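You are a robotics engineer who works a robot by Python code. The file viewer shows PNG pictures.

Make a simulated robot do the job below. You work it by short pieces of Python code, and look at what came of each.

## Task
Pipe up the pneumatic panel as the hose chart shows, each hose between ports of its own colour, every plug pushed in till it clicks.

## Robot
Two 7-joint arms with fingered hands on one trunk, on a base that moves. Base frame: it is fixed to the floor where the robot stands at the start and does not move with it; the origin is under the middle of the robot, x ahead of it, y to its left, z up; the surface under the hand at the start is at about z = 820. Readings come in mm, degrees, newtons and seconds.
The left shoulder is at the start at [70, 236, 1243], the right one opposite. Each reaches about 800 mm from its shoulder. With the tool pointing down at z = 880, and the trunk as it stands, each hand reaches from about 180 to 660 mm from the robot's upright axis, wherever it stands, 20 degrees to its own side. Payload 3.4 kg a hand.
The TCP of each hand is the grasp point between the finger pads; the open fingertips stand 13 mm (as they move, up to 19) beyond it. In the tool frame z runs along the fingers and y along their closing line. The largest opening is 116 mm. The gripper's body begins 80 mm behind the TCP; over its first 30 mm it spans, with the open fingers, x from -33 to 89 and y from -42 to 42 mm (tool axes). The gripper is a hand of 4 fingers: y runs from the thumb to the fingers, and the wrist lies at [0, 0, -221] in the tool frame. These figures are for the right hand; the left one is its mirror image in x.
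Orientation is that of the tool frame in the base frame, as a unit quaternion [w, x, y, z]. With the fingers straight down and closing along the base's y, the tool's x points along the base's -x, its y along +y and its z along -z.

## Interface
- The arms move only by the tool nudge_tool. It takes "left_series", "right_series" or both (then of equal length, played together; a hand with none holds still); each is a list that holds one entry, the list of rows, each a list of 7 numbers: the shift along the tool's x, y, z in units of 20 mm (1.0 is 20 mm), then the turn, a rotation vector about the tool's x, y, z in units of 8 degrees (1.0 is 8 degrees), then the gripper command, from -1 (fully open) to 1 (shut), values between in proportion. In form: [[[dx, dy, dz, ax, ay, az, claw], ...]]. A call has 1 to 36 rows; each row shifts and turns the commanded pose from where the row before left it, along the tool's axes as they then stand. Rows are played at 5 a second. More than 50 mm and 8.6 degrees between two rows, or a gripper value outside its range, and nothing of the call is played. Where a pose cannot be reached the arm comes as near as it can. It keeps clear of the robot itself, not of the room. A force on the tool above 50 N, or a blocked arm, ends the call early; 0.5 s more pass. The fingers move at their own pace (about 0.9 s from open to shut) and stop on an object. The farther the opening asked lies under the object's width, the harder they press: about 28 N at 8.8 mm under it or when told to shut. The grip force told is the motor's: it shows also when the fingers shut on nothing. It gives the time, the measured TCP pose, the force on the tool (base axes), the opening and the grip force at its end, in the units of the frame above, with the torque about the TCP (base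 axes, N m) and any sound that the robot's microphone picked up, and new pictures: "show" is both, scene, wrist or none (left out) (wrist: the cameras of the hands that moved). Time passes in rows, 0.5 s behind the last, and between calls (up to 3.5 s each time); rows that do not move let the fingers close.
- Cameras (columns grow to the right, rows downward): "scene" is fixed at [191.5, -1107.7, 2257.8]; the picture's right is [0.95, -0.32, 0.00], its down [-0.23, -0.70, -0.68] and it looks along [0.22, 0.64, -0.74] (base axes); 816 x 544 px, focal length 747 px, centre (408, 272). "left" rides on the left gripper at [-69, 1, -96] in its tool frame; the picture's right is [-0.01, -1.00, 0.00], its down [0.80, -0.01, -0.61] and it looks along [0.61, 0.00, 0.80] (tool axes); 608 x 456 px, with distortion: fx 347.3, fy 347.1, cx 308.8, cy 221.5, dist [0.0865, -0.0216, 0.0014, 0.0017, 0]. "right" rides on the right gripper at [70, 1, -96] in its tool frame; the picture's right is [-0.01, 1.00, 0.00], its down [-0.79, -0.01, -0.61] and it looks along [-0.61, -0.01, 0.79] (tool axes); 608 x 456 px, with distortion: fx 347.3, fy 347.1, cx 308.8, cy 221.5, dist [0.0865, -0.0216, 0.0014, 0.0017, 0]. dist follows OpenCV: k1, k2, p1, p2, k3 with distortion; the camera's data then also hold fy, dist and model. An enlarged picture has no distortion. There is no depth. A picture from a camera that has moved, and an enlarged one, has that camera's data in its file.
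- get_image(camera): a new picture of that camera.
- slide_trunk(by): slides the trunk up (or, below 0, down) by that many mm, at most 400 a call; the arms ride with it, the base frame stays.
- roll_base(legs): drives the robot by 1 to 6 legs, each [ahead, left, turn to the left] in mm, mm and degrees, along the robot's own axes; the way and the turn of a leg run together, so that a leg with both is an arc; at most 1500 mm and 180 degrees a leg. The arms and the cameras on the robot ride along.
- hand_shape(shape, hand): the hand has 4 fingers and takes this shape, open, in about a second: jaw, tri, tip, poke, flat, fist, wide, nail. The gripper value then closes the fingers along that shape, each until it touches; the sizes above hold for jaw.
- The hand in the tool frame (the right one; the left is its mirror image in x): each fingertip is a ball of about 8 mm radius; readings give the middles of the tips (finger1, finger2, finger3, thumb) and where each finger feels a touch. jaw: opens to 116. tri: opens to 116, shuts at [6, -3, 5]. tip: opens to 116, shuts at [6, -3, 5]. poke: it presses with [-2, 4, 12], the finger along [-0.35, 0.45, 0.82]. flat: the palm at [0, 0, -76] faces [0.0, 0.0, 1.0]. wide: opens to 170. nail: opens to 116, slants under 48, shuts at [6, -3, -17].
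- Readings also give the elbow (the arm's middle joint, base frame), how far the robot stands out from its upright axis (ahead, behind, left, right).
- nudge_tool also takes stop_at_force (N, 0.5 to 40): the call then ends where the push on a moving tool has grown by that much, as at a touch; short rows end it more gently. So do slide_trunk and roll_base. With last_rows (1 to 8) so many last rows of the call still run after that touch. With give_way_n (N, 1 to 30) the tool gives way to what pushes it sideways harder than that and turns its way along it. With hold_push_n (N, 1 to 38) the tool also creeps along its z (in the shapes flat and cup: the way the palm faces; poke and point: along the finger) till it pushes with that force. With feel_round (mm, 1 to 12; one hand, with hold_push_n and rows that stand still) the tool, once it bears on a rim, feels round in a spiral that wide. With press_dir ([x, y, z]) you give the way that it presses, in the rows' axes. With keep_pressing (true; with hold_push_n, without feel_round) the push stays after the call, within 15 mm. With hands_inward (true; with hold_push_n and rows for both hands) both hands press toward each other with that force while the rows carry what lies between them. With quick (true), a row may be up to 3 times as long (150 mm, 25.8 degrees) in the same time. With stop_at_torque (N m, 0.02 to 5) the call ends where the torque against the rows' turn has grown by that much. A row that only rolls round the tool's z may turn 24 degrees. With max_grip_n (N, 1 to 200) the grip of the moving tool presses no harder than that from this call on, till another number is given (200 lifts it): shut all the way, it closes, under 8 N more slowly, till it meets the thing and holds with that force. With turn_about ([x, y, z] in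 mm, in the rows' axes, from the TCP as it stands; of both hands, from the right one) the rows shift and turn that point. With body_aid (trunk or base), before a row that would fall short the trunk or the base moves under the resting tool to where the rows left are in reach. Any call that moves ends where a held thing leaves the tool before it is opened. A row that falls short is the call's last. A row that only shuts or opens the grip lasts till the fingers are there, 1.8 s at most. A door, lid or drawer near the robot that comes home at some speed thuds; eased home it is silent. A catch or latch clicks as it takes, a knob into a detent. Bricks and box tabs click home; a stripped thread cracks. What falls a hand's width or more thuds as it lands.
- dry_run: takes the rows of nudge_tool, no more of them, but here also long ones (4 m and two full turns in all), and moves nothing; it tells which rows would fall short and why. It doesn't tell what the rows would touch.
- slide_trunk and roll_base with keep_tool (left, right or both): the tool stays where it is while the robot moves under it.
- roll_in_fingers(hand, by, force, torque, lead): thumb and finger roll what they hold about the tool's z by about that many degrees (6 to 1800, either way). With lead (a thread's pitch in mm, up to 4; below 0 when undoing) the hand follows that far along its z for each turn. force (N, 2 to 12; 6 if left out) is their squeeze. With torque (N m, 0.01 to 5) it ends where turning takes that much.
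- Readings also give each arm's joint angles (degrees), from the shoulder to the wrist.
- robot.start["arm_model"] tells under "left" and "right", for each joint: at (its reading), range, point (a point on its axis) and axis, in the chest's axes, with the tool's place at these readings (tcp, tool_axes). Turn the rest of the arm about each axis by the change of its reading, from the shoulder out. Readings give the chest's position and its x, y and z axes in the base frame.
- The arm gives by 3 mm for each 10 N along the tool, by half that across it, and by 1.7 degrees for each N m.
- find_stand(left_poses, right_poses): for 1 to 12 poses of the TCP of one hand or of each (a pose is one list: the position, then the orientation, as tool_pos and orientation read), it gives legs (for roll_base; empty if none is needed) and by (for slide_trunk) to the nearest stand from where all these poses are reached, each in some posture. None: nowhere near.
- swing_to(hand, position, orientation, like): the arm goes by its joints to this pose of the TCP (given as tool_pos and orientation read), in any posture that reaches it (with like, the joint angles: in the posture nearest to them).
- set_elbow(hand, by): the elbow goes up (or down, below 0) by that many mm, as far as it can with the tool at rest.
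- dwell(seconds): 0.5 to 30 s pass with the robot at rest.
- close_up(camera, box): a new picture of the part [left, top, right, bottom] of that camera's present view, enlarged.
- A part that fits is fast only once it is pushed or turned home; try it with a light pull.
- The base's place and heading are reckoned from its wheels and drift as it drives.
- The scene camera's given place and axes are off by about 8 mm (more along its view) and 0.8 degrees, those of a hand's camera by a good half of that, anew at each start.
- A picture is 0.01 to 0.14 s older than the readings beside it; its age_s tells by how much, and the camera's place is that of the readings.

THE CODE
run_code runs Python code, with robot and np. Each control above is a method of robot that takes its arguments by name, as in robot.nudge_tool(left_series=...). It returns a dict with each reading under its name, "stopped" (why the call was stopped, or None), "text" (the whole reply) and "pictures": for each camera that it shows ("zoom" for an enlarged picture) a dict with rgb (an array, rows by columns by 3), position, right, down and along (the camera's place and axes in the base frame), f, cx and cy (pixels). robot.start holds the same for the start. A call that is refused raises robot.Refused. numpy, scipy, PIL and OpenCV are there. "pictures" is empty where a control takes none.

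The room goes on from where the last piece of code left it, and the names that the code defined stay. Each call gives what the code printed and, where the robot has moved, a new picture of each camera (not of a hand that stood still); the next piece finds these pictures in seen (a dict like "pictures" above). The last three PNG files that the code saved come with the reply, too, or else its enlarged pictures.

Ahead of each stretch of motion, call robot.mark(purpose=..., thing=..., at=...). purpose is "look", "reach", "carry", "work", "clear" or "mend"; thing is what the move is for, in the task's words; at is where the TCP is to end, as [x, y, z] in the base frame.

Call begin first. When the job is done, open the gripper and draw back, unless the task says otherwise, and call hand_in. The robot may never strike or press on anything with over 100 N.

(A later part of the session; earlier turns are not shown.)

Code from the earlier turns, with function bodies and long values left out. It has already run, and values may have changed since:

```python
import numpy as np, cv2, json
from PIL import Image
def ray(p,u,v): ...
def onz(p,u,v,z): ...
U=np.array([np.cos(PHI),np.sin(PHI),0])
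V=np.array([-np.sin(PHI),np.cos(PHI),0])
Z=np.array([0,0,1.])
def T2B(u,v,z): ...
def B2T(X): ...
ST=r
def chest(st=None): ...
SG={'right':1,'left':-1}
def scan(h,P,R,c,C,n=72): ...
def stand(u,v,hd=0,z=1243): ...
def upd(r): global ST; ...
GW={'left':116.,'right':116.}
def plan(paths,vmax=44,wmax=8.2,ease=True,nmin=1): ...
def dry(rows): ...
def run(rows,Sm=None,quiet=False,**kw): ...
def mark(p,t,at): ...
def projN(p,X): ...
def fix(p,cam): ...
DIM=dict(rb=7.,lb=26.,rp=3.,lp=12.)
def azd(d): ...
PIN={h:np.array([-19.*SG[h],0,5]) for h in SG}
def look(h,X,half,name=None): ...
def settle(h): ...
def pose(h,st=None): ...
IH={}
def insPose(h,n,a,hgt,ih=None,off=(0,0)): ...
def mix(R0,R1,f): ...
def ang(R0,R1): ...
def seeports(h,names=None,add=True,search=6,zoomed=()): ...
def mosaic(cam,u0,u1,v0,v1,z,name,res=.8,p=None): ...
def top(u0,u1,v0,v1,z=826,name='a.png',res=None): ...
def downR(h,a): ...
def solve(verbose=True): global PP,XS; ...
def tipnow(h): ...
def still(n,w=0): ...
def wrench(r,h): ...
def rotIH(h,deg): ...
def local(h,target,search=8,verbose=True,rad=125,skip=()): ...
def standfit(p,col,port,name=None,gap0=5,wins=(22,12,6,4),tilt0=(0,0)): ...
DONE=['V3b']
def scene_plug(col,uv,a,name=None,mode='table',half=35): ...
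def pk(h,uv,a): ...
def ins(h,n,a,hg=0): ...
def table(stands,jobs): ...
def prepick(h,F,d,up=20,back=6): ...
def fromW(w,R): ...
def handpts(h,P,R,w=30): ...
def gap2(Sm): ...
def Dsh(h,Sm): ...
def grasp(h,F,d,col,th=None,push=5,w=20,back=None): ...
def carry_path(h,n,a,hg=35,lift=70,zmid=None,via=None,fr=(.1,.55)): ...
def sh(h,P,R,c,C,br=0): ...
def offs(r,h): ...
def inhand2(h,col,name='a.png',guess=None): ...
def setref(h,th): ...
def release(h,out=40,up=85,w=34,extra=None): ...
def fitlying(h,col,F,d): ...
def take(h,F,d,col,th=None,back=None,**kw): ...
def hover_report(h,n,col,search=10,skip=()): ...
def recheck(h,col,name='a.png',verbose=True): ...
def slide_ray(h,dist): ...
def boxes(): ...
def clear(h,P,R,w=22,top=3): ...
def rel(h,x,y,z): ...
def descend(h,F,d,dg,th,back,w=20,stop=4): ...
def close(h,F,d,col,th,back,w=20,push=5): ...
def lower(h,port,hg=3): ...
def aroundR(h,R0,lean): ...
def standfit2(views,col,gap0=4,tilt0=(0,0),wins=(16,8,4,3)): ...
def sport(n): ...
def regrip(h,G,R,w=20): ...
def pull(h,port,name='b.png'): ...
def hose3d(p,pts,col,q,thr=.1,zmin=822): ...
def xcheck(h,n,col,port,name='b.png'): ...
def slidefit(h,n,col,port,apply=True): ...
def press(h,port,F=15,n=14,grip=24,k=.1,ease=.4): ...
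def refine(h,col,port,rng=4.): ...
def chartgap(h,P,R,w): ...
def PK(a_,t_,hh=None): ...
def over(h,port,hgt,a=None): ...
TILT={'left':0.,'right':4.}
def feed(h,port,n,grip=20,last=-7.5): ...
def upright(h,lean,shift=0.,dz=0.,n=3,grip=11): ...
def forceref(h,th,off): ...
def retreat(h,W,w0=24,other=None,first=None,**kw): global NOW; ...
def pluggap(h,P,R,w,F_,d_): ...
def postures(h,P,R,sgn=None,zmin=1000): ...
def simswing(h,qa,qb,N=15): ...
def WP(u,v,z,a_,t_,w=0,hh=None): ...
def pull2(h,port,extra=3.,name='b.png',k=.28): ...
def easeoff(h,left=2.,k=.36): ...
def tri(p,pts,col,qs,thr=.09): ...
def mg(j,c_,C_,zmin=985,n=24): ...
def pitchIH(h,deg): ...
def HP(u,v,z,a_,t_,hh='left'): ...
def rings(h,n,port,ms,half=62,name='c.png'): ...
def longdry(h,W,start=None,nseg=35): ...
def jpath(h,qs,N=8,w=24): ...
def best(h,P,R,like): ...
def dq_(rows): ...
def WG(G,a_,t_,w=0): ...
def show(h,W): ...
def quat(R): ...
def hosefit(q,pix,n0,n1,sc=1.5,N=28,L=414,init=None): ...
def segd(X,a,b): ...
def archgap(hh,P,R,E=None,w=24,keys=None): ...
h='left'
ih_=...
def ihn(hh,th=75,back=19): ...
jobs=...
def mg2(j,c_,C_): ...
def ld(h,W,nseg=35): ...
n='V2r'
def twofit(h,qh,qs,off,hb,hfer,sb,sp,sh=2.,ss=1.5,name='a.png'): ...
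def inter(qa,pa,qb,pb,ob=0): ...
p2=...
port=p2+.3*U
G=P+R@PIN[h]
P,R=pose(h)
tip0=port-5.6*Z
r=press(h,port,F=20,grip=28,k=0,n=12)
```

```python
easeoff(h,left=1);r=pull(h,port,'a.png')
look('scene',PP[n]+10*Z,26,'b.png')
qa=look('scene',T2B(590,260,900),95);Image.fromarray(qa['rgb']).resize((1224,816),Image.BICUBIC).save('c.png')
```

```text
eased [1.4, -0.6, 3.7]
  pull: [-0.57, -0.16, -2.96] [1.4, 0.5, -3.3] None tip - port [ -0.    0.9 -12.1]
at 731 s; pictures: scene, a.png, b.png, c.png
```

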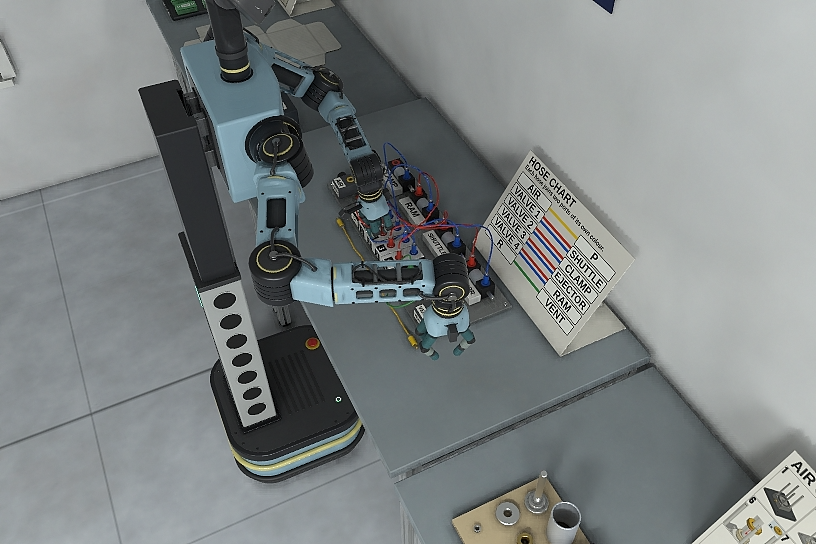

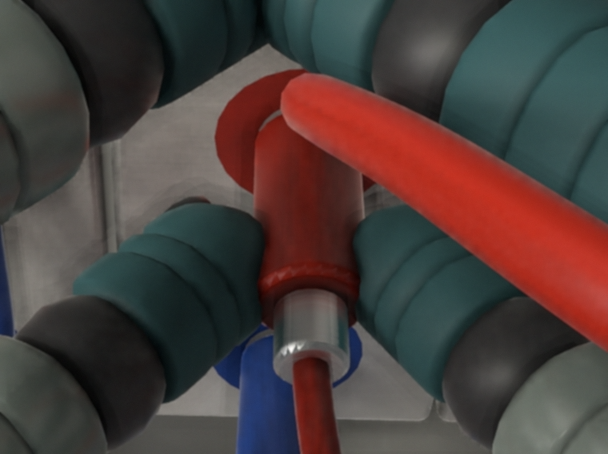

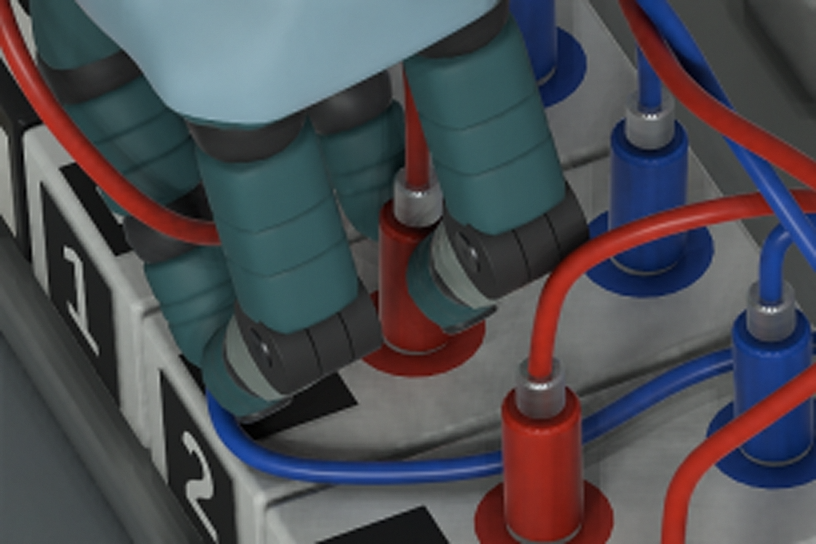

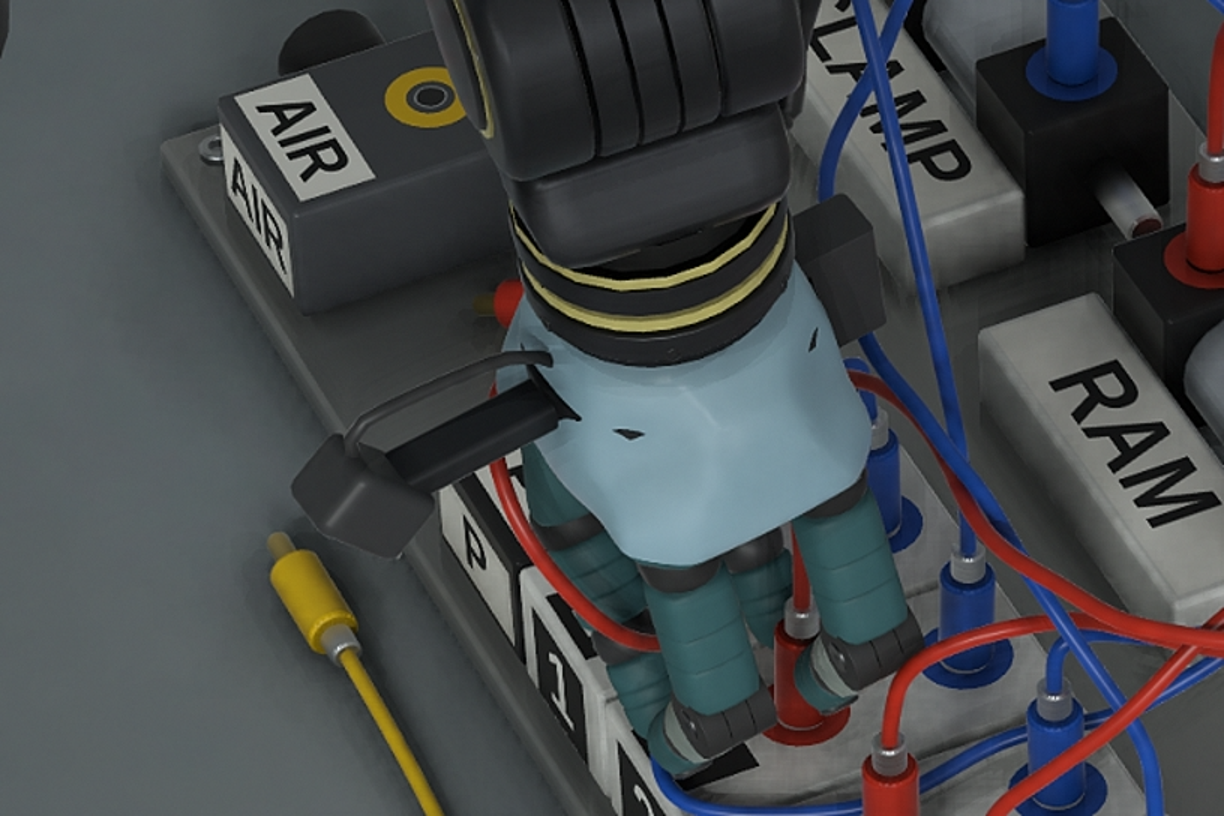

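```python
DONE.append('V2r')
P,R=pose(h)
pts=[(P+8*Z-2*U,R,20),(P+28*Z-8*U+1*V,R,24),(P+55*Z-16*U+4*V,R,34),(P+80*Z-24*U+16*V,R,46),(P+100*Z-30*U+36*V,R,52)]
g=GW[h];GW[h]=18;rows,Sm=plan({h:pts},vmax=20);GW[h]=g;rows[h]=still(1,18)+rows[h]
print([clear(h,p_,r_,w_,1)[0][:2] for p_,r_,w_ in zip(*Sm[h])])
if dry(rows):
    mark('mend','hose wound round the finger',Sm[h][0][-1])
    r=run(rows,Sm)
qa=look('scene',T2B(590,260,920),110);Image.fromarray(qa['rgb']).resize((1224,816),Image.BICUBIC).save('c.png')
im=robot.get_image(camera='left')['pictures']['left']['rgb'];Image.fromarray(im).resize((1216,912),Image.BICUBIC).save('a.png')
```

```text
[(-6, 'plugV3r'), (-2, 'plugV3r'), (4, 'plugV2r'), (18, 'plugV2r'), (32, 'plugV2r'), (45, 'plugV2r'), (58, 'plugV2r'), (67, 'plugV2r'), (71, 'plugV2r')]
9 rows; every row is in reach
t 734.2 stopped: None
  left T [552.1 212.3 988.4] F [-0.6, -0.7, 1.0] M [0.02, 0.0, -0.02] w 51.6 g 0.1 q [63.0, 6.4, -91.0, 113.1, 58.6, -101.7, 21.3]
  * left joints allow a turn about the tool's z of : [200.0, -160.0]
  * heard : pop
  err left [-0.6 -2.3 -0.3] 0.3
at 734 s; pictures: scene, left, c.png, a.png
```

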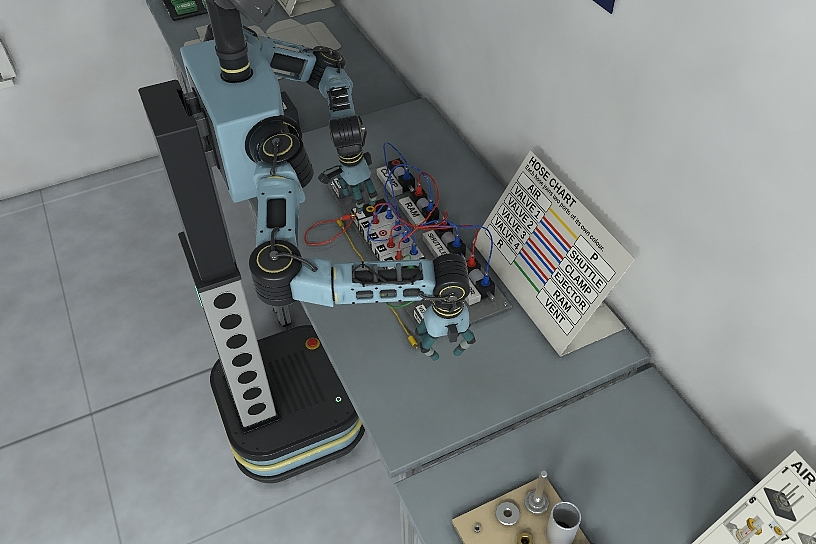

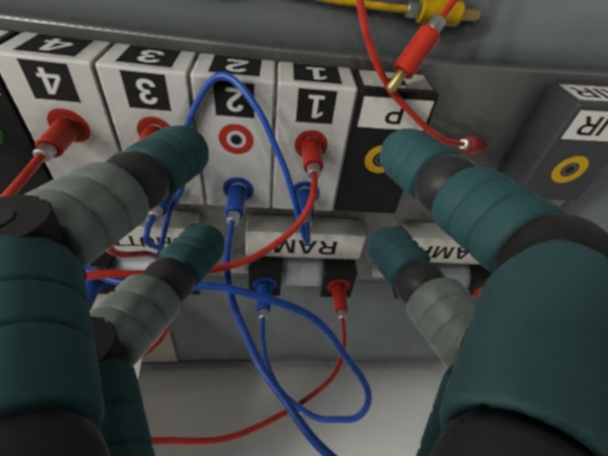

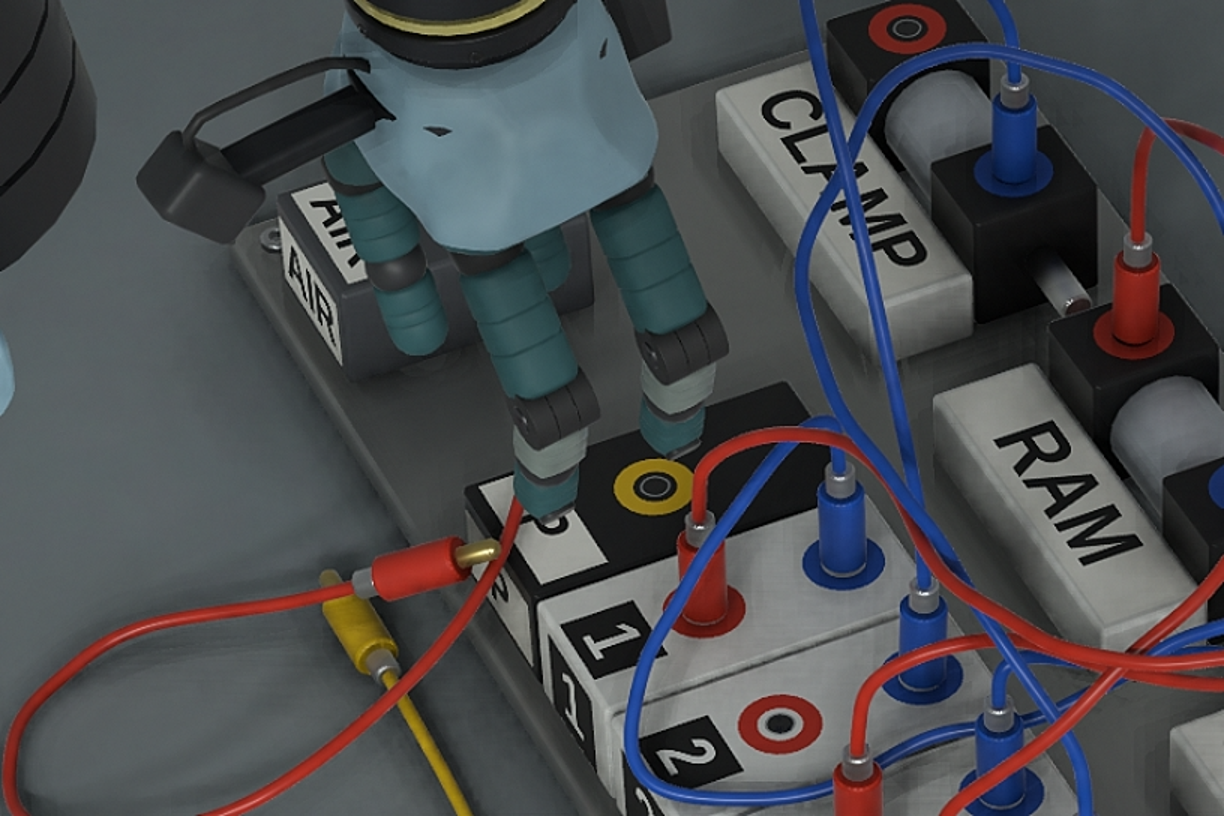

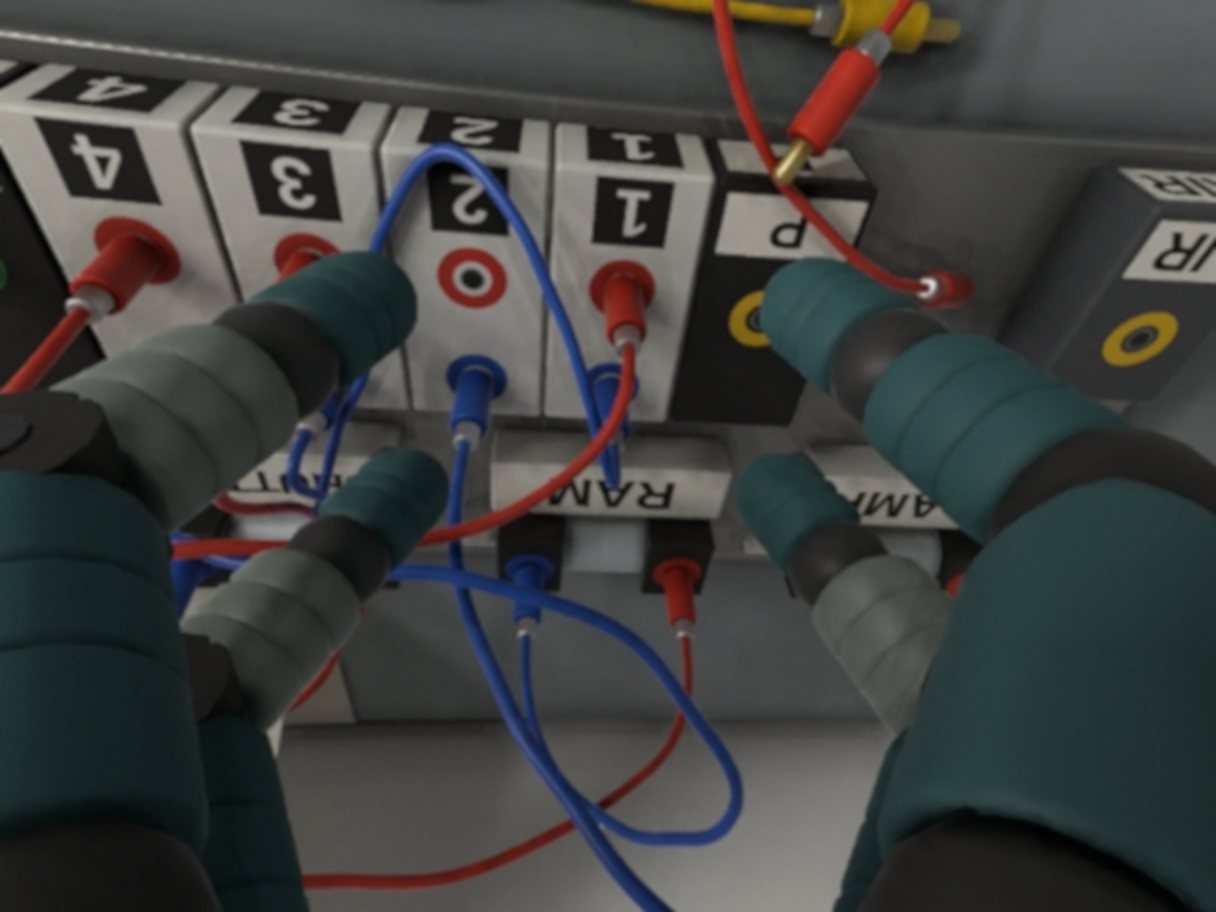

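```python
DONE.remove('V2r')
r=upd(robot.dwell(seconds=1));print(r.get('heard'))
top(330,680,100,520,name='b.png')
qa=look('scene',T2B(500,300,840),110);Image.fromarray(qa['rgb']).resize((1224,816),Image.BICUBIC).save('c.png')
im=robot.get_image(camera='left')['pictures']['left']['rgb'];Image.fromarray(im).resize((1216,912),Image.BICUBIC).save('a.png')
```

```text
None
at 735 s; pictures: scene, b.png, c.png, a.png
```

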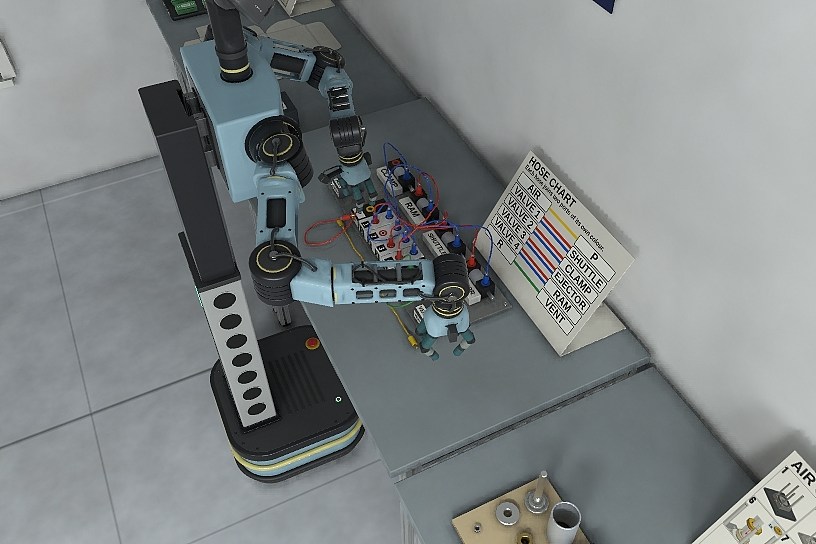

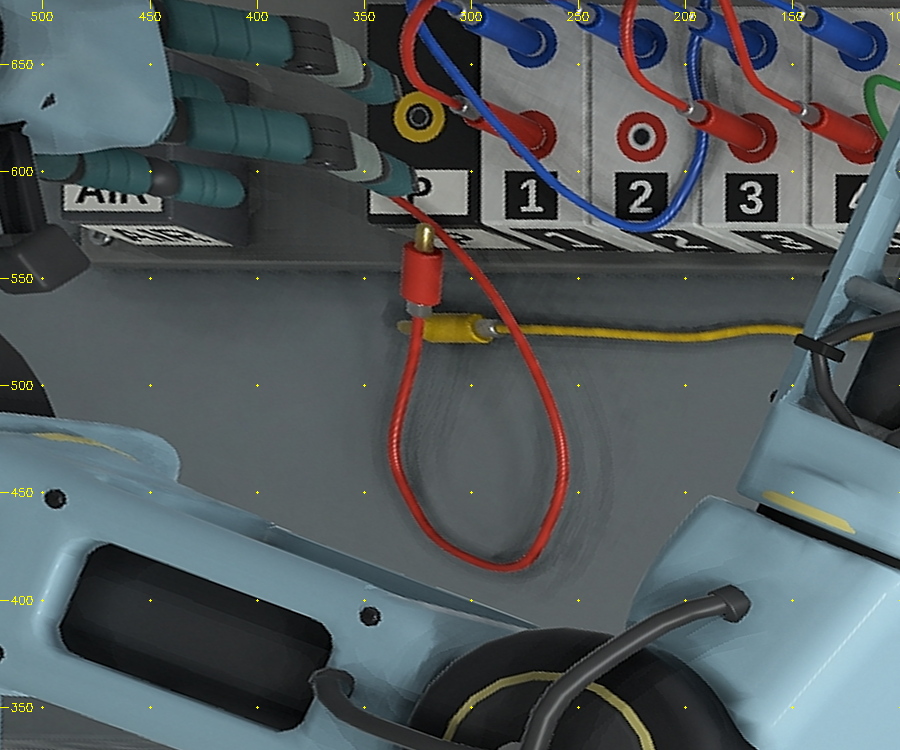

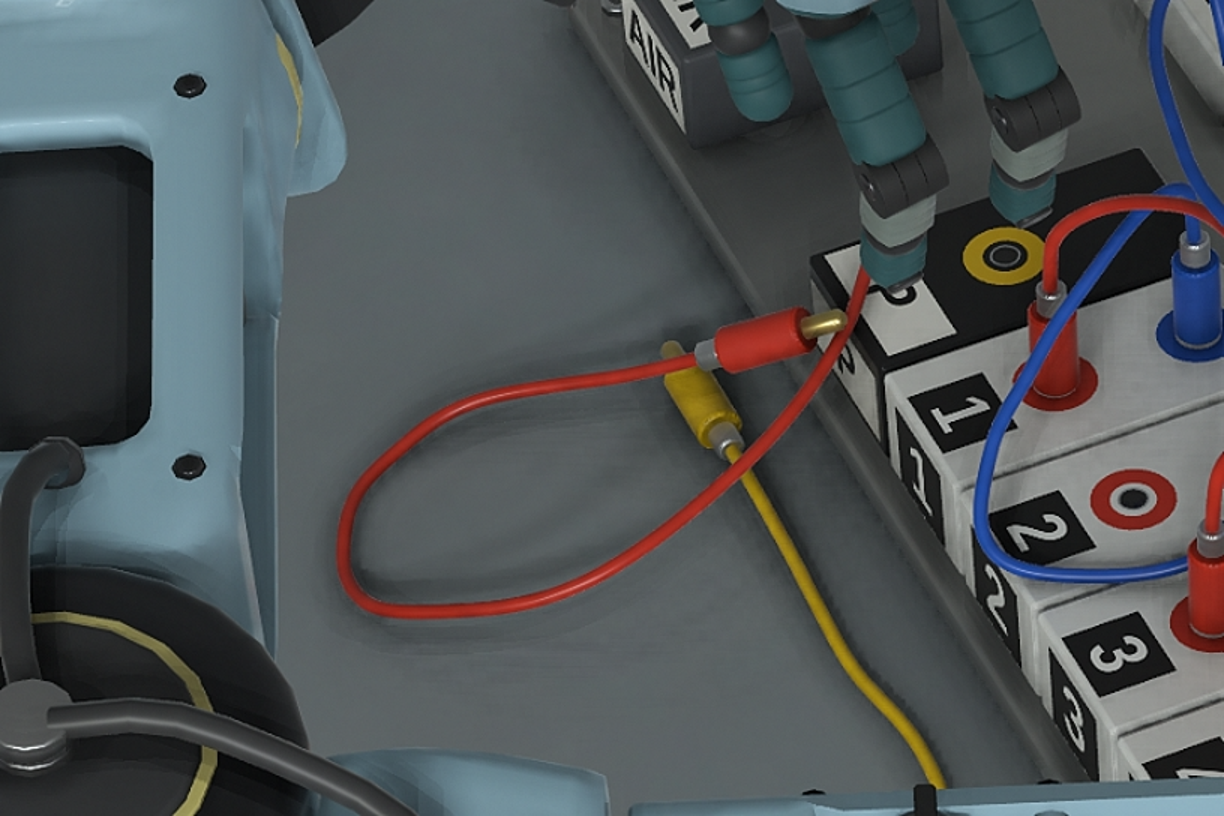

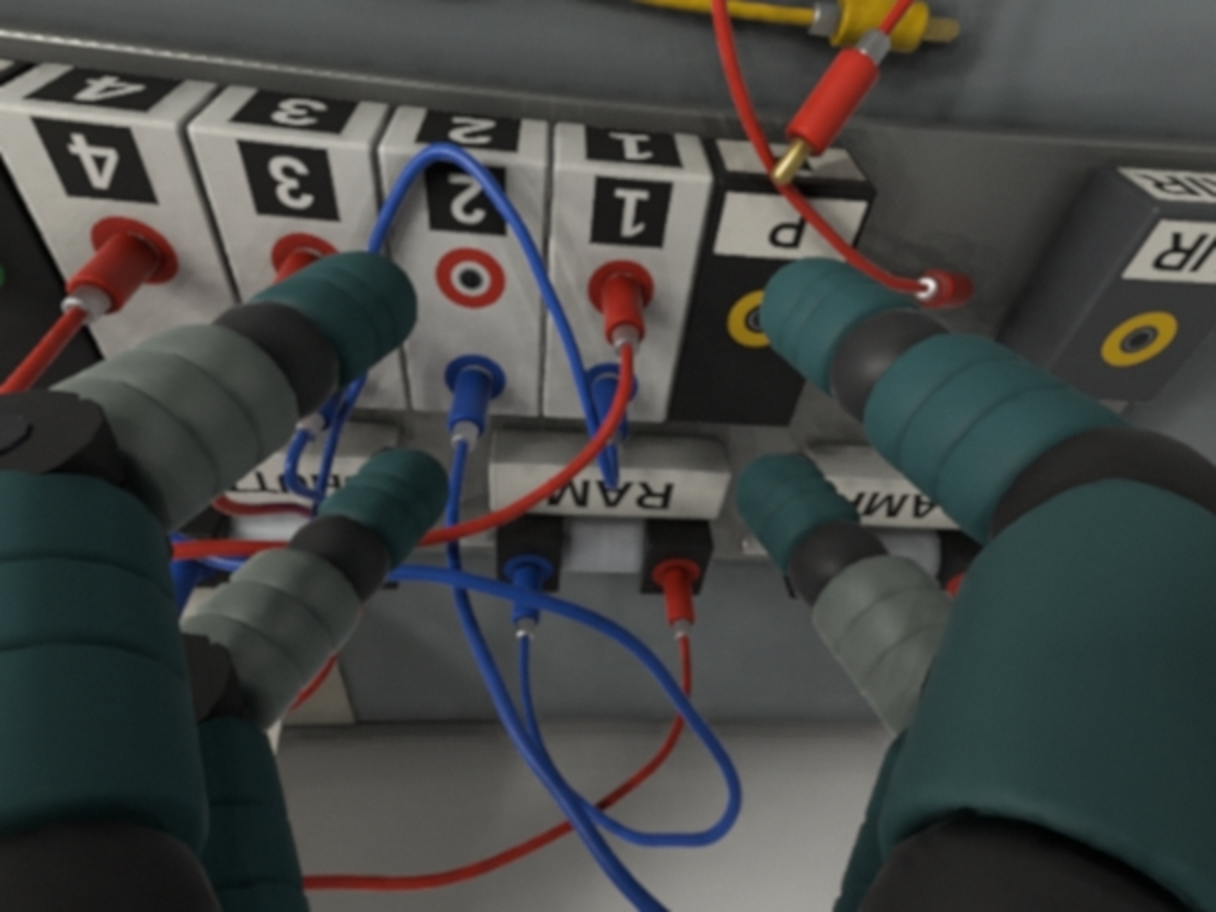

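```python
p=fix(robot.get_image(camera='left')['pictures']['left'],'left')
pv=local(h,'V2r',search=6,skip=());off=sport('V2r')-pv;print('scene - arm',B2T(off))
def I(a,b):
    X,e=inter(p,(a[0]/2,a[1]/2),qa,(b[0]/1.5,b[1]/1.5),off);return B2T(X).round(1),round(e,1)
print('A tip',I((782,178),(843,319)),'A front',I((803,143),(808,327)),'A rear',I((881,38),(697,357)))
print('Y tip',I((955,30),(671,345)),'Y rear',I((818,18),(733,449)))
def strand(ptsH,ptsS):
    S_=np.array(ptsS,float)/1.5;seg=np.r_[0,np.cumsum(np.linalg.norm(np.diff(S_,axis=0),axis=1))];t=np.linspace(0,seg[-1],300);cur=np.c_[np.interp(t,seg,S_[:,0]),np.interp(t,seg,S_[:,1])]
    for a in ptsH:
        o,d=ray(p,a[0]/2,a[1]/2);zs=np.arange(818,900,.5);X=o+((zs-o[2])/d[2])[:,None]*d;u_,v_=projN(qa,X+off);D=np.linalg.norm(np.c_[u_,v_][:,None]-cur[None],axis=2).min(1);print('  ',a,B2T(X[D.argmin()]).round(),D.min().round(1))
strand([(720,3),(733,70),(755,130),(785,185),(820,225)],[(500,607),(600,572),(700,505),(760,448),(815,380),(848,320),(866,270)])
strand([(905,5)],[(695,360),(620,377),(520,390),(450,412)])
qB=look(h,onz(p,473,144,850),30,'a.png')
top(150,800,380,1100,name='b.png');
```

```text
local shift [-0.7 -3.4 -3.4] rot [ 0.  0. -0.] [('V1r', 51, 0.2, 11.43), ('V2r', 72, 0.1, 11.37), ('V2b', 50, 0.1, 11.4)]
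scene - arm [-0.1  2.2  3.4]
A tip (array([557.2, 271.7, 869. ]), np.float64(0.3)) A front (array([548.4, 276. , 866. ]), np.float64(0.9)) A rear (array([524. , 295.5, 849.3]), np.float64(0.8))
Y tip (array([526.8, 327.7, 825.2]), np.float64(1.3)) Y rear (array([526.9, 284.6, 822.6]), np.float64(1.1))
   (720, 3) [518. 247. 856.] 0.3
   (733, 70) [532. 252. 861.] 0.4
   (755, 130) [546. 262. 864.] 0.4
   (785, 185) [560. 274. 867.] 0.3
   (820, 225) [571. 288. 868.] 0.2
   (905, 5) [517. 302. 844.] 0.2
at 735 s; pictures: a.png, b.png
```

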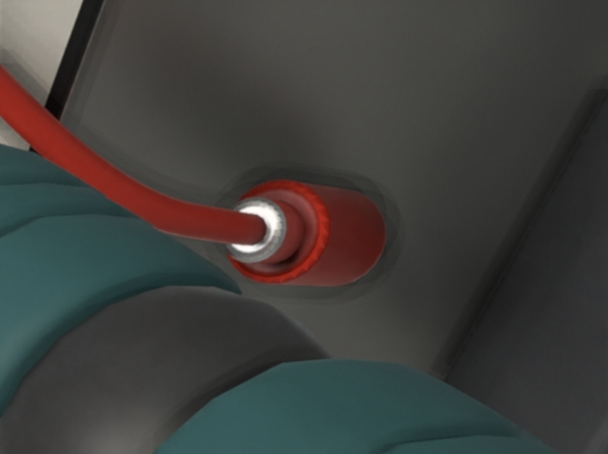

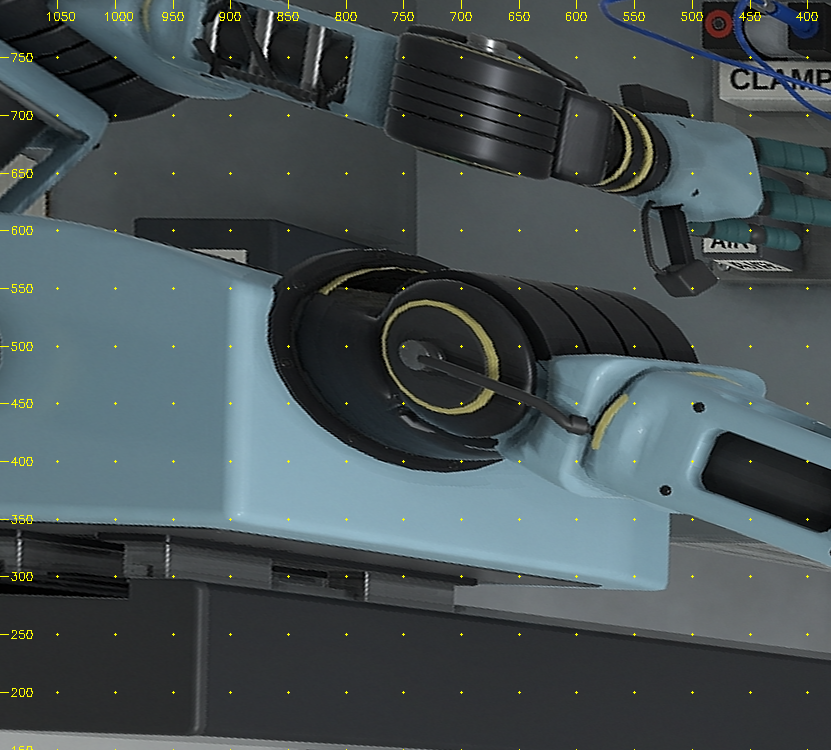

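```python
c,C=chest();print(B2T(c),ST['left_joint angles'])
Gs=np.array([518,247,855.])
Wr=[WP(540,238,935,-166,6,34),WP(521,247,885,-160,14,24),WP(*Gs,-160,15,22)]
Wc=[WP(508,256,915,-160,18),WP(480,320,985,-155,28),WP(465,450,990,-150,36),WP(470,600,950,-140,36),WP(450,680,890,-130,32),WP(395,680,850,-125,30)]
Wb=[WP(400,680,900,-115,32,50),WP(460,670,930,-55,50,40),WP(505,660,880,-5,75,26),WP(520,660,828,-5,75,26)]
for w_ in Wr+Wc+Wb:
    o,D=scan(h,w_[0],w_[1],c,C,18);o=[x for x in o if x[2][2]>985]
    bb={}
    for b in o:
        k=(b[1][4]>0,b[1][5]<0)
        if k not in bb or b[0]>bb[k][0]:bb[k]=b
    print(B2T(w_[0]+w_[1]@PIN[h]).round(),int(D),clear(h,w_[0],w_[1],20,1)[0][:2],[(int(b[0]),b[1].round().astype(int).tolist()) for k,b in bb.items() if k[0]])
print(ld(h,Wr+Wc));print(ld(h,Wr+Wc+Wb))
```

```text
[ 271.4  268.4 1310.9] [63.0, 6.5, -91.0, 113.1, 58.5, -101.6, 21.2]
[540. 238. 935.] 361 (49, 'plugV1r') [(29, [74, 13, -106, 114, 73, -76, 30])]
[521. 247. 885.] 378 (26, 'valves') [(33, [63, 18, -104, 110, 70, -72, 27])]
[518. 247. 855.] 395 (12, 'valves') [(38, [56, 19, -102, 106, 66, -72, 23])]
[508. 256. 915.] 356 (56, 'valves') [(28, [50, 24, -89, 116, 67, -85, 22])]
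[480. 320. 985.] 284 (128, 'valves') [(11, [58, 43, -86, 133, 86, -80, 23])]
[465. 450. 990.] 255 (141, 'AIR') [(4, [4, 70, -32, 139, 93, -90, -3])]
[470. 600. 950.] 323 (166, 'plate') [(20, [50, 100, -89, 124, 108, -72, -36]), (10, [105, -9, 137, 124, 65, 64, 41])]
[450. 680. 890.] 380 (196, 'plate') [(34, [28, 102, -83, 110, 117, -56, -51]), (19, [83, 2, 128, 110, 81, 74, 34])]
[395. 680. 850.] 378 (203, 'plate') [(32, [-16, 105, -60, 110, 132, -34, -63]), (20, [62, -2, 124, 110, 103, 85, 29])]
[400. 680. 900.] 358 (224, 'plate') [(28, [49, 114, -109, 115, 119, -51, -49]), (21, [67, 1, 120, 115, 97, 93, 33])]
[460. 670. 930.] 374 (216, 'plate') [(15, [-51, 12, 56, 111, 95, -92, -7]), (32, [-11, 113, -80, 111, 41, 53, 90])]
[505. 660. 880.] 400 (158, 'plate') [(28, [-38, 80, -59, 104, 85, 79, 67]), (12, [-52, -11, 42, 104, 124, -53, -26])]
[520. 660. 828.] 445 (140, 'plate') [(38, [-18, 71, -75, 91, 86, 77, 70]), (15, [-44, -8, 41, 91, 125, -54, -33])]
every row is in reach
left hand would fall short: row 31, 32, 33, 34, 35 (row 31: joint 2, 3, 5 at its end (1 is at the shoulder); short by 5.0 mm and 4.0 degrees; another
at 735 s; pictures: scene
```

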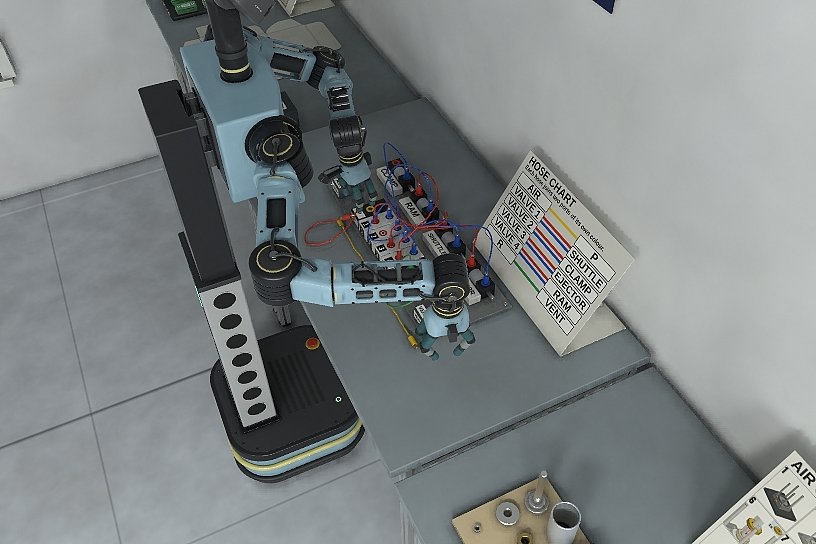

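```python
def br(hh,w_,c_,C_,n_=18):
    o,D=scan(hh,w_[0],w_[1],c_,C_,n_);o=[x for x in o if x[2][2]>985 and (C_.T@(x[2]-c_))[1]*-SG[hh]>150];bb={}
    for b in o:
        k=(b[1][4]>0,b[1][5]<0,b[1][1]>90)
        if k not in bb or b[0]>bb[k][0]:bb[k]=b
    print(B2T(w_[0]+w_[1]@PIN[hh]).round(),int(D),clear(hh,w_[0],w_[1],20,1)[0][:2],[(int(b[0]),b[1].round().astype(int).tolist()) for k,b in bb.items() if k[0]])
rr='right';Pr,Rr=pose(rr);print(azd(Rr[:,0]*SG[rr]),np.degrees(np.arccos(-Rr[2,2])),ST['right_joint angles'])
seq=[WP(518,247,855,25,55,22,rr),WP(460,150,865,55,60,0,rr),WP(400,-35,845,68,62,0,rr),WP(442,77,828,70,75,0,rr),WP(500,120,940,120,35,0,rr),(*insPose(rr,'V2r',180,-6,ihn(rr)),0),(*insPose(rr,'V2r',172,-6,ihn(rr,83)),0),WP(495,214,828,70,75,0,rr)]
for w_ in seq:br(rr,w_,c,C)
for st in[(340,430,0,1311),(340,450,10,1311),(360,430,15,1290),(350,400,20,1290)]:
    c_,C_=stand(*st);print(st,{k:mg2(j,c_,C_) for k,j in jobs.items() if k in('Ya0','Ya1','exc','P','Yb','AIR')})
    for a_ in(60,90):br(rr,(*insPose(rr,'CLr',a_,-12,ihn(rr)),0),c_,C_)
```

```text
76.56796749035236 5.025409914715299 [100.9, 118.2, -101.5, 97.2, 89.4, -89.6, -8.9]
[518. 247. 855.] 342 (13, 'valves') [(24, [31, 34, -117, 119, 138, 77, 7]), (2, [167, 143, 108, 119, 125, 52, -17]), (2, [-63, -15, -21, 119, 32, -14, 21])]
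[460. 150. 865.] 317 (67, 'valves') [(18, [13, 73, -100, 125, 89, 28, 25]), (9, [141, 114, 137, 125, 69, 12, 35]), (9, [-57, 50, -19, 125, 124, -8, -31])]
[400. -35. 845.] 418 (111, 'VENT') [(13, [-44, 3, 44, 99, 86, -101, -31]), (19, [37, 88, -127, 99, 25, 52, 84])]
[442.  77. 828.] 434 (66, 'plate') [(22, [-44, 7, 21, 94, 97, -87, -34]), (49, [9, 71, -94, 94, 22, 51, 86])]
[500. 120. 940.] 285 (65, 'plugV3r') [(11, [38, 72, -75, 133, 89, -61, 19])]
[600. 182. 894.] 317 (3, 'plugV1r') [(18, [60, 36, -106, 125, 35, -81, 8]), (7, [-25, -7, -29, 125, 157, 91, 108])]
[600. 182. 894.] 335 (3, 'plugV1r') [(23, [58, 35, -100, 121, 46, -82, 9]), (7, [-20, -13, -27, 121, 157, 100, 112])]
[495. 214. 828.] 415 (14, 'plate') [(44, [17, 55, -96, 100, 35, 30, 77]), (29, [-36, 27, -20, 100, 113, -44, -32]), (4, [153, 139, 143, 100, 137, -32, -46])]
(340, 430, 0, 1311) {'Ya0': 42, 'Ya1': 46, 'exc': 29, 'P': 20, 'Yb': 11, 'AIR': 18}
[758. 430. 888.] 531 (10, 'CL') [(18, [66, -4, -98, 59, 74, -88, 97])]
[758. 430. 888.] 510 (12, 'CL') [(20, [67, -3, -101, 68, 67, -88, 76])]
(340, 450, 10, 1311) {'Ya0': 39, 'Ya1': 41, 'exc': 27, 'P': 11, 'Yb': -1, 'AIR': 7}
[758. 430. 888.] 482 (10, 'CL') [(29, [81, 12, -117, 79, 92, -74, 108])]
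[758. 430. 888.] 461 (12, 'CL') [(28, [69, 16, -102, 86, 69, -86, 86])]
(360, 430, 15, 1290) {'Ya0': 41, 'Ya1': 41, 'exc': 23, 'P': 4, 'Yb': 13, 'AIR': 5}
[758. 430. 888.] 451 (10, 'CL') [(28, [71, 22, -101, 89, 79, -86, 115])]
[758. 430. 888.] 433 (12, 'CL') [(27, [72, 20, -104, 95, 72, -87, 94])]
(350, 400, 20, 1290) {'Ya0': 35, 'Ya1': 40, 'exc': 25, 'P': 6, 'Yb': 18, 'AIR': 5}
[758. 430. 888.] 457 (10, 'CL') [(28, [71, 23, -99, 87, 80, -86, 117])]
[758. 430. 888.] 440 (12, 'CL') [(27, [72, 22, -102, 92, 73, -87, 95])]
at 735 s; pictures: none, as the robot has not moved
```

```python
Wc=[WP(505,256,905,-160,22),WP(468,335,928,-155,36),WP(445,470,915,-145,44),WP(425,590,890,-125,48),WP(402,665,858,-110,50)]
Wb=[WP(415,655,895,-95,58,50),WP(440,580,872,-72,75,26),WP(445,560,828,-70,75,20)]
Wcl=[WP(470,560,900,-65,62),WP(580,540,955,-40,25),WP(700,480,975,-12,-8),(*insPose(h,'CLr',0,38,ih_),0),(*insPose(h,'CLr',0,-12,ih_),0)]
for w_ in Wc+Wb+Wcl:br(h,w_,c,C)
print(ld(h,Wr+Wc));print(ld(h,Wr+Wc+Wb));print(ld(h,Wr+Wc+Wb+Wcl))
for st in[(190,268,-1.5,1311),(270,268,-1.5,1400)]:
    print(st);c_,C_=stand(*st)
    for w_ in Wr[2:]+Wc+Wb[2:]:br(h,w_,c_,C_)
```

```text
[505. 256. 905.] 367 (51, 'valves') [(31, [66, 23, -104, 113, 80, -69, 22])]
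[468. 335. 928.] 319 (89, 'valves') [(19, [38, 46, -77, 125, 82, -82, 9])]
[445. 470. 915.] 314 (88, 'AIR') [(17, [-19, 60, -18, 126, 86, -91, -17]), (0, [-66, 140, 5, 126, 155, -32, -54])]
[425. 590. 890.] 375 (141, 'plate') [(13, [-47, 44, 22, 111, 87, -101, -36]), (33, [-3, 96, -57, 111, 130, -57, -51]), (14, [78, -5, 132, 111, 80, 85, 41])]
[402. 665. 858.] 445 (204, 'plate') [(10, [-55, 49, 25, 91, 101, -92, -48]), (10, [-12, 94, -61, 91, 153, -60, -72]), (13, [59, 11, 127, 91, 89, 101, 46])]
[415. 655. 895.] 445 (208, 'plate') [(8, [-49, 34, 38, 91, 100, -106, -38]), (1, [131, 146, -142, 91, 100, -106, -38]), (10, [71, 26, 136, 91, 74, 101, 54]), (16, [-50, 104, -38, 91, 6, 66, 93])]
[440. 580. 872.] 460 (138, 'plate') [(16, [-50, 26, 28, 86, 119, -92, -37]), (28, [-38, 81, -44, 86, 11, 70, 98]), (10, [142, 99, 136, 86, 11, 70, 98])]
[445. 560. 828.] 483 (111, 'plate') [(21, [-44, 25, 21, 78, 117, -88, -42]), (46, [-15, 73, -68, 78, 14, 69, 96]), (4, [165, 107, 112, 78, 14, 69, 96])]
[470. 560. 900.] 373 (121, 'plate') [(15, [-43, 0, 46, 111, 89, -100, -16]), (32, [-7, 98, -77, 111, 30, 48, 88])]
[580. 540. 955.] 243 (108, 'airknob') [(1, [-56, 61, 25, 142, 55, -58, 85]), (1, [90, 104, -127, 142, 55, -43, 99]), (1, [-37, 140, -20, 142, 154, 19, 35])]
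[700. 480. 975.] 421 (94, 'CL') [(30, [95, 46, -117, 98, 96, -73, 129])]
[758. 430. 938.] 519 (49, 'plugCLb') [(33, [79, 27, -102, 64, 98, -82, 128])]
[758. 430. 888.] 537 (12, 'CL') [(34, [70, 23, -97, 56, 92, -80, 124]), (6, [39, -17, 18, 56, 155, 106, -93])]
every row is in reach
left hand would fall short: row 30, 31, 32, 33, 34, 35 (row 30: joint 3, 5 at its end (1 is at the shoulder); short by 9.0 mm and 3.0 degrees; another
left hand would fall short: row 18, 19, 20, 21, 22, 28, 29, 30, 31, 32, 33, 34, 35 (row 18: joint 3, 5 at its end (1 is at the shoulder); short by 25.
(190, 268, -1.5, 1311)
[518. 247. 855.] 441 (12, 'valves') [(39, [55, 17, -95, 92, 71, -75, 9])]
[505. 256. 905.] 418 (51, 'valves') [(40, [64, 21, -97, 99, 86, -75, 8])]
[468. 335. 928.] 378 (89, 'valves') [(33, [63, 42, -95, 110, 100, -74, -1])]
[445. 470. 915.] 370 (88, 'AIR') [(31, [32, 67, -66, 112, 103, -81, -19])]
[425. 590. 890.] 414 (141, 'plate') [(40, [-14, 81, -28, 100, 118, -75, -38]), (0, [-66, 116, 1, 100, 157, -55, -62]), (15, [81, -7, 130, 100, 77, 90, 55])]
[402. 665. 858.] 468 (204, 'plate') [(26, [-23, 84, -31, 84, 138, -70, -56]), (12, [73, 16, 135, 84, 76, 92, 60])]
[445. 560. 828.] 492 (111, 'plate') [(31, [-34, 31, 14, 75, 120, -83, -37]), (47, [16, 72, -94, 75, 20, 68, 101])]
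(270, 268, -1.5, 1400)
[518. 247. 855.] 452 (12, 'valves') [(38, [35, 16, -92, 89, 51, -72, 9])]
[505. 256. 905.] 419 (51, 'valves') [(43, [45, 21, -97, 99, 66, -71, 12])]
[468. 335. 928.] 377 (89, 'valves') [(33, [42, 42, -93, 110, 81, -68, 1])]
[445. 470. 915.] 379 (88, 'AIR') [(34, [2, 62, -52, 110, 87, -74, -24])]
[425. 590. 890.] 438 (141, 'plate') [(39, [14, 79, -78, 93, 125, -57, -54]), (13, [56, -9, 126, 93, 97, 92, 48])]
[402. 665. 858.] 506 (204, 'plate') [(33, [-24, 69, -35, 70, 130, -68, -66]), (2, [156, 111, 145, 70, 130, -68, -66]), (11, [48, 16, 136, 70, 93, 93, 56])]
[445. 560. 828.] 559 (111, 'plate') [(26, [-23, 31, -2, 42, 126, -89, -62]), (34, [-7, 48, -68, 42, 4, 80, 100])]
at 735 s; pictures: scene
```

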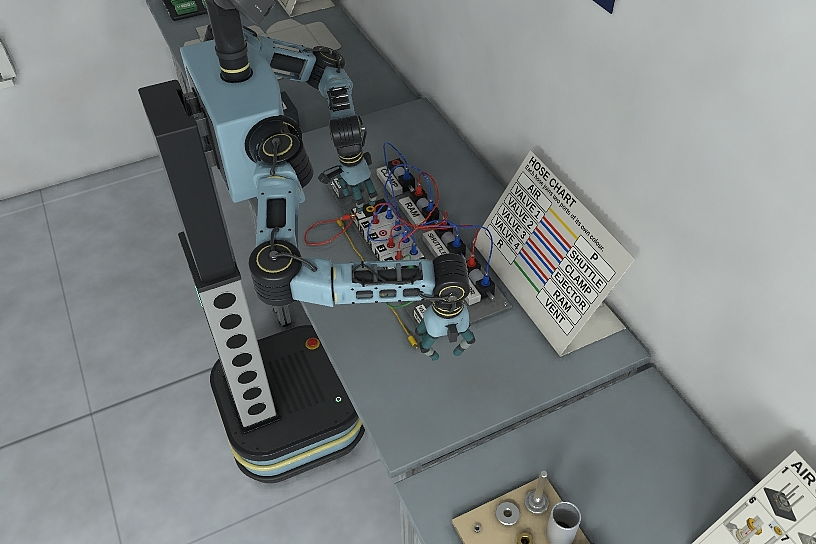

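```python
rows,Sm=plan({h:[WP(538,240,935,-166,6,32),WP(520,247,888,-160,15,24)]})
print([clear(h,p_,r_,w_,1)[0][:2] for p_,r_,w_ in zip(*Sm[h])])
if dry(rows):
    mark('mend','fallen red hose: pinch its free strand',Wr[-1][0]);r=run(rows,Sm)
p=fix(robot.get_image(camera='left')['pictures']['left'],'left');Image.fromarray(p['rgb']).resize((1216,912),Image.BICUBIC).save('a.png')
qa=look('scene',T2B(515,260,860),60);Image.fromarray(qa['rgb']).resize((1224,816),Image.BICUBIC).save('c.png')
```

```text
[(75, 'plugV1r'), (70, 'plugV1r'), (55, 'plugV1r'), (49, 'plugV1r'), (34, 'valves'), (28, 'valves')]
5 rows; every row is in reach
t 736.9 stopped: None
  left T [504.3 242.1 899.2] F [-0.1, 0.4, -0.8] M [0.06, -0.02, 0.0] w 22.9 g 0.1 q [47.5, 21.0, -89.8, 111.1, 61.4, -84.3, 21.2]
  * left joints allow a turn about the tool's z of : [200.0, -190.0]
  err left [0.1 0.7 1.3] 0.2
at 737 s; pictures: scene, left, a.png, c.png
```

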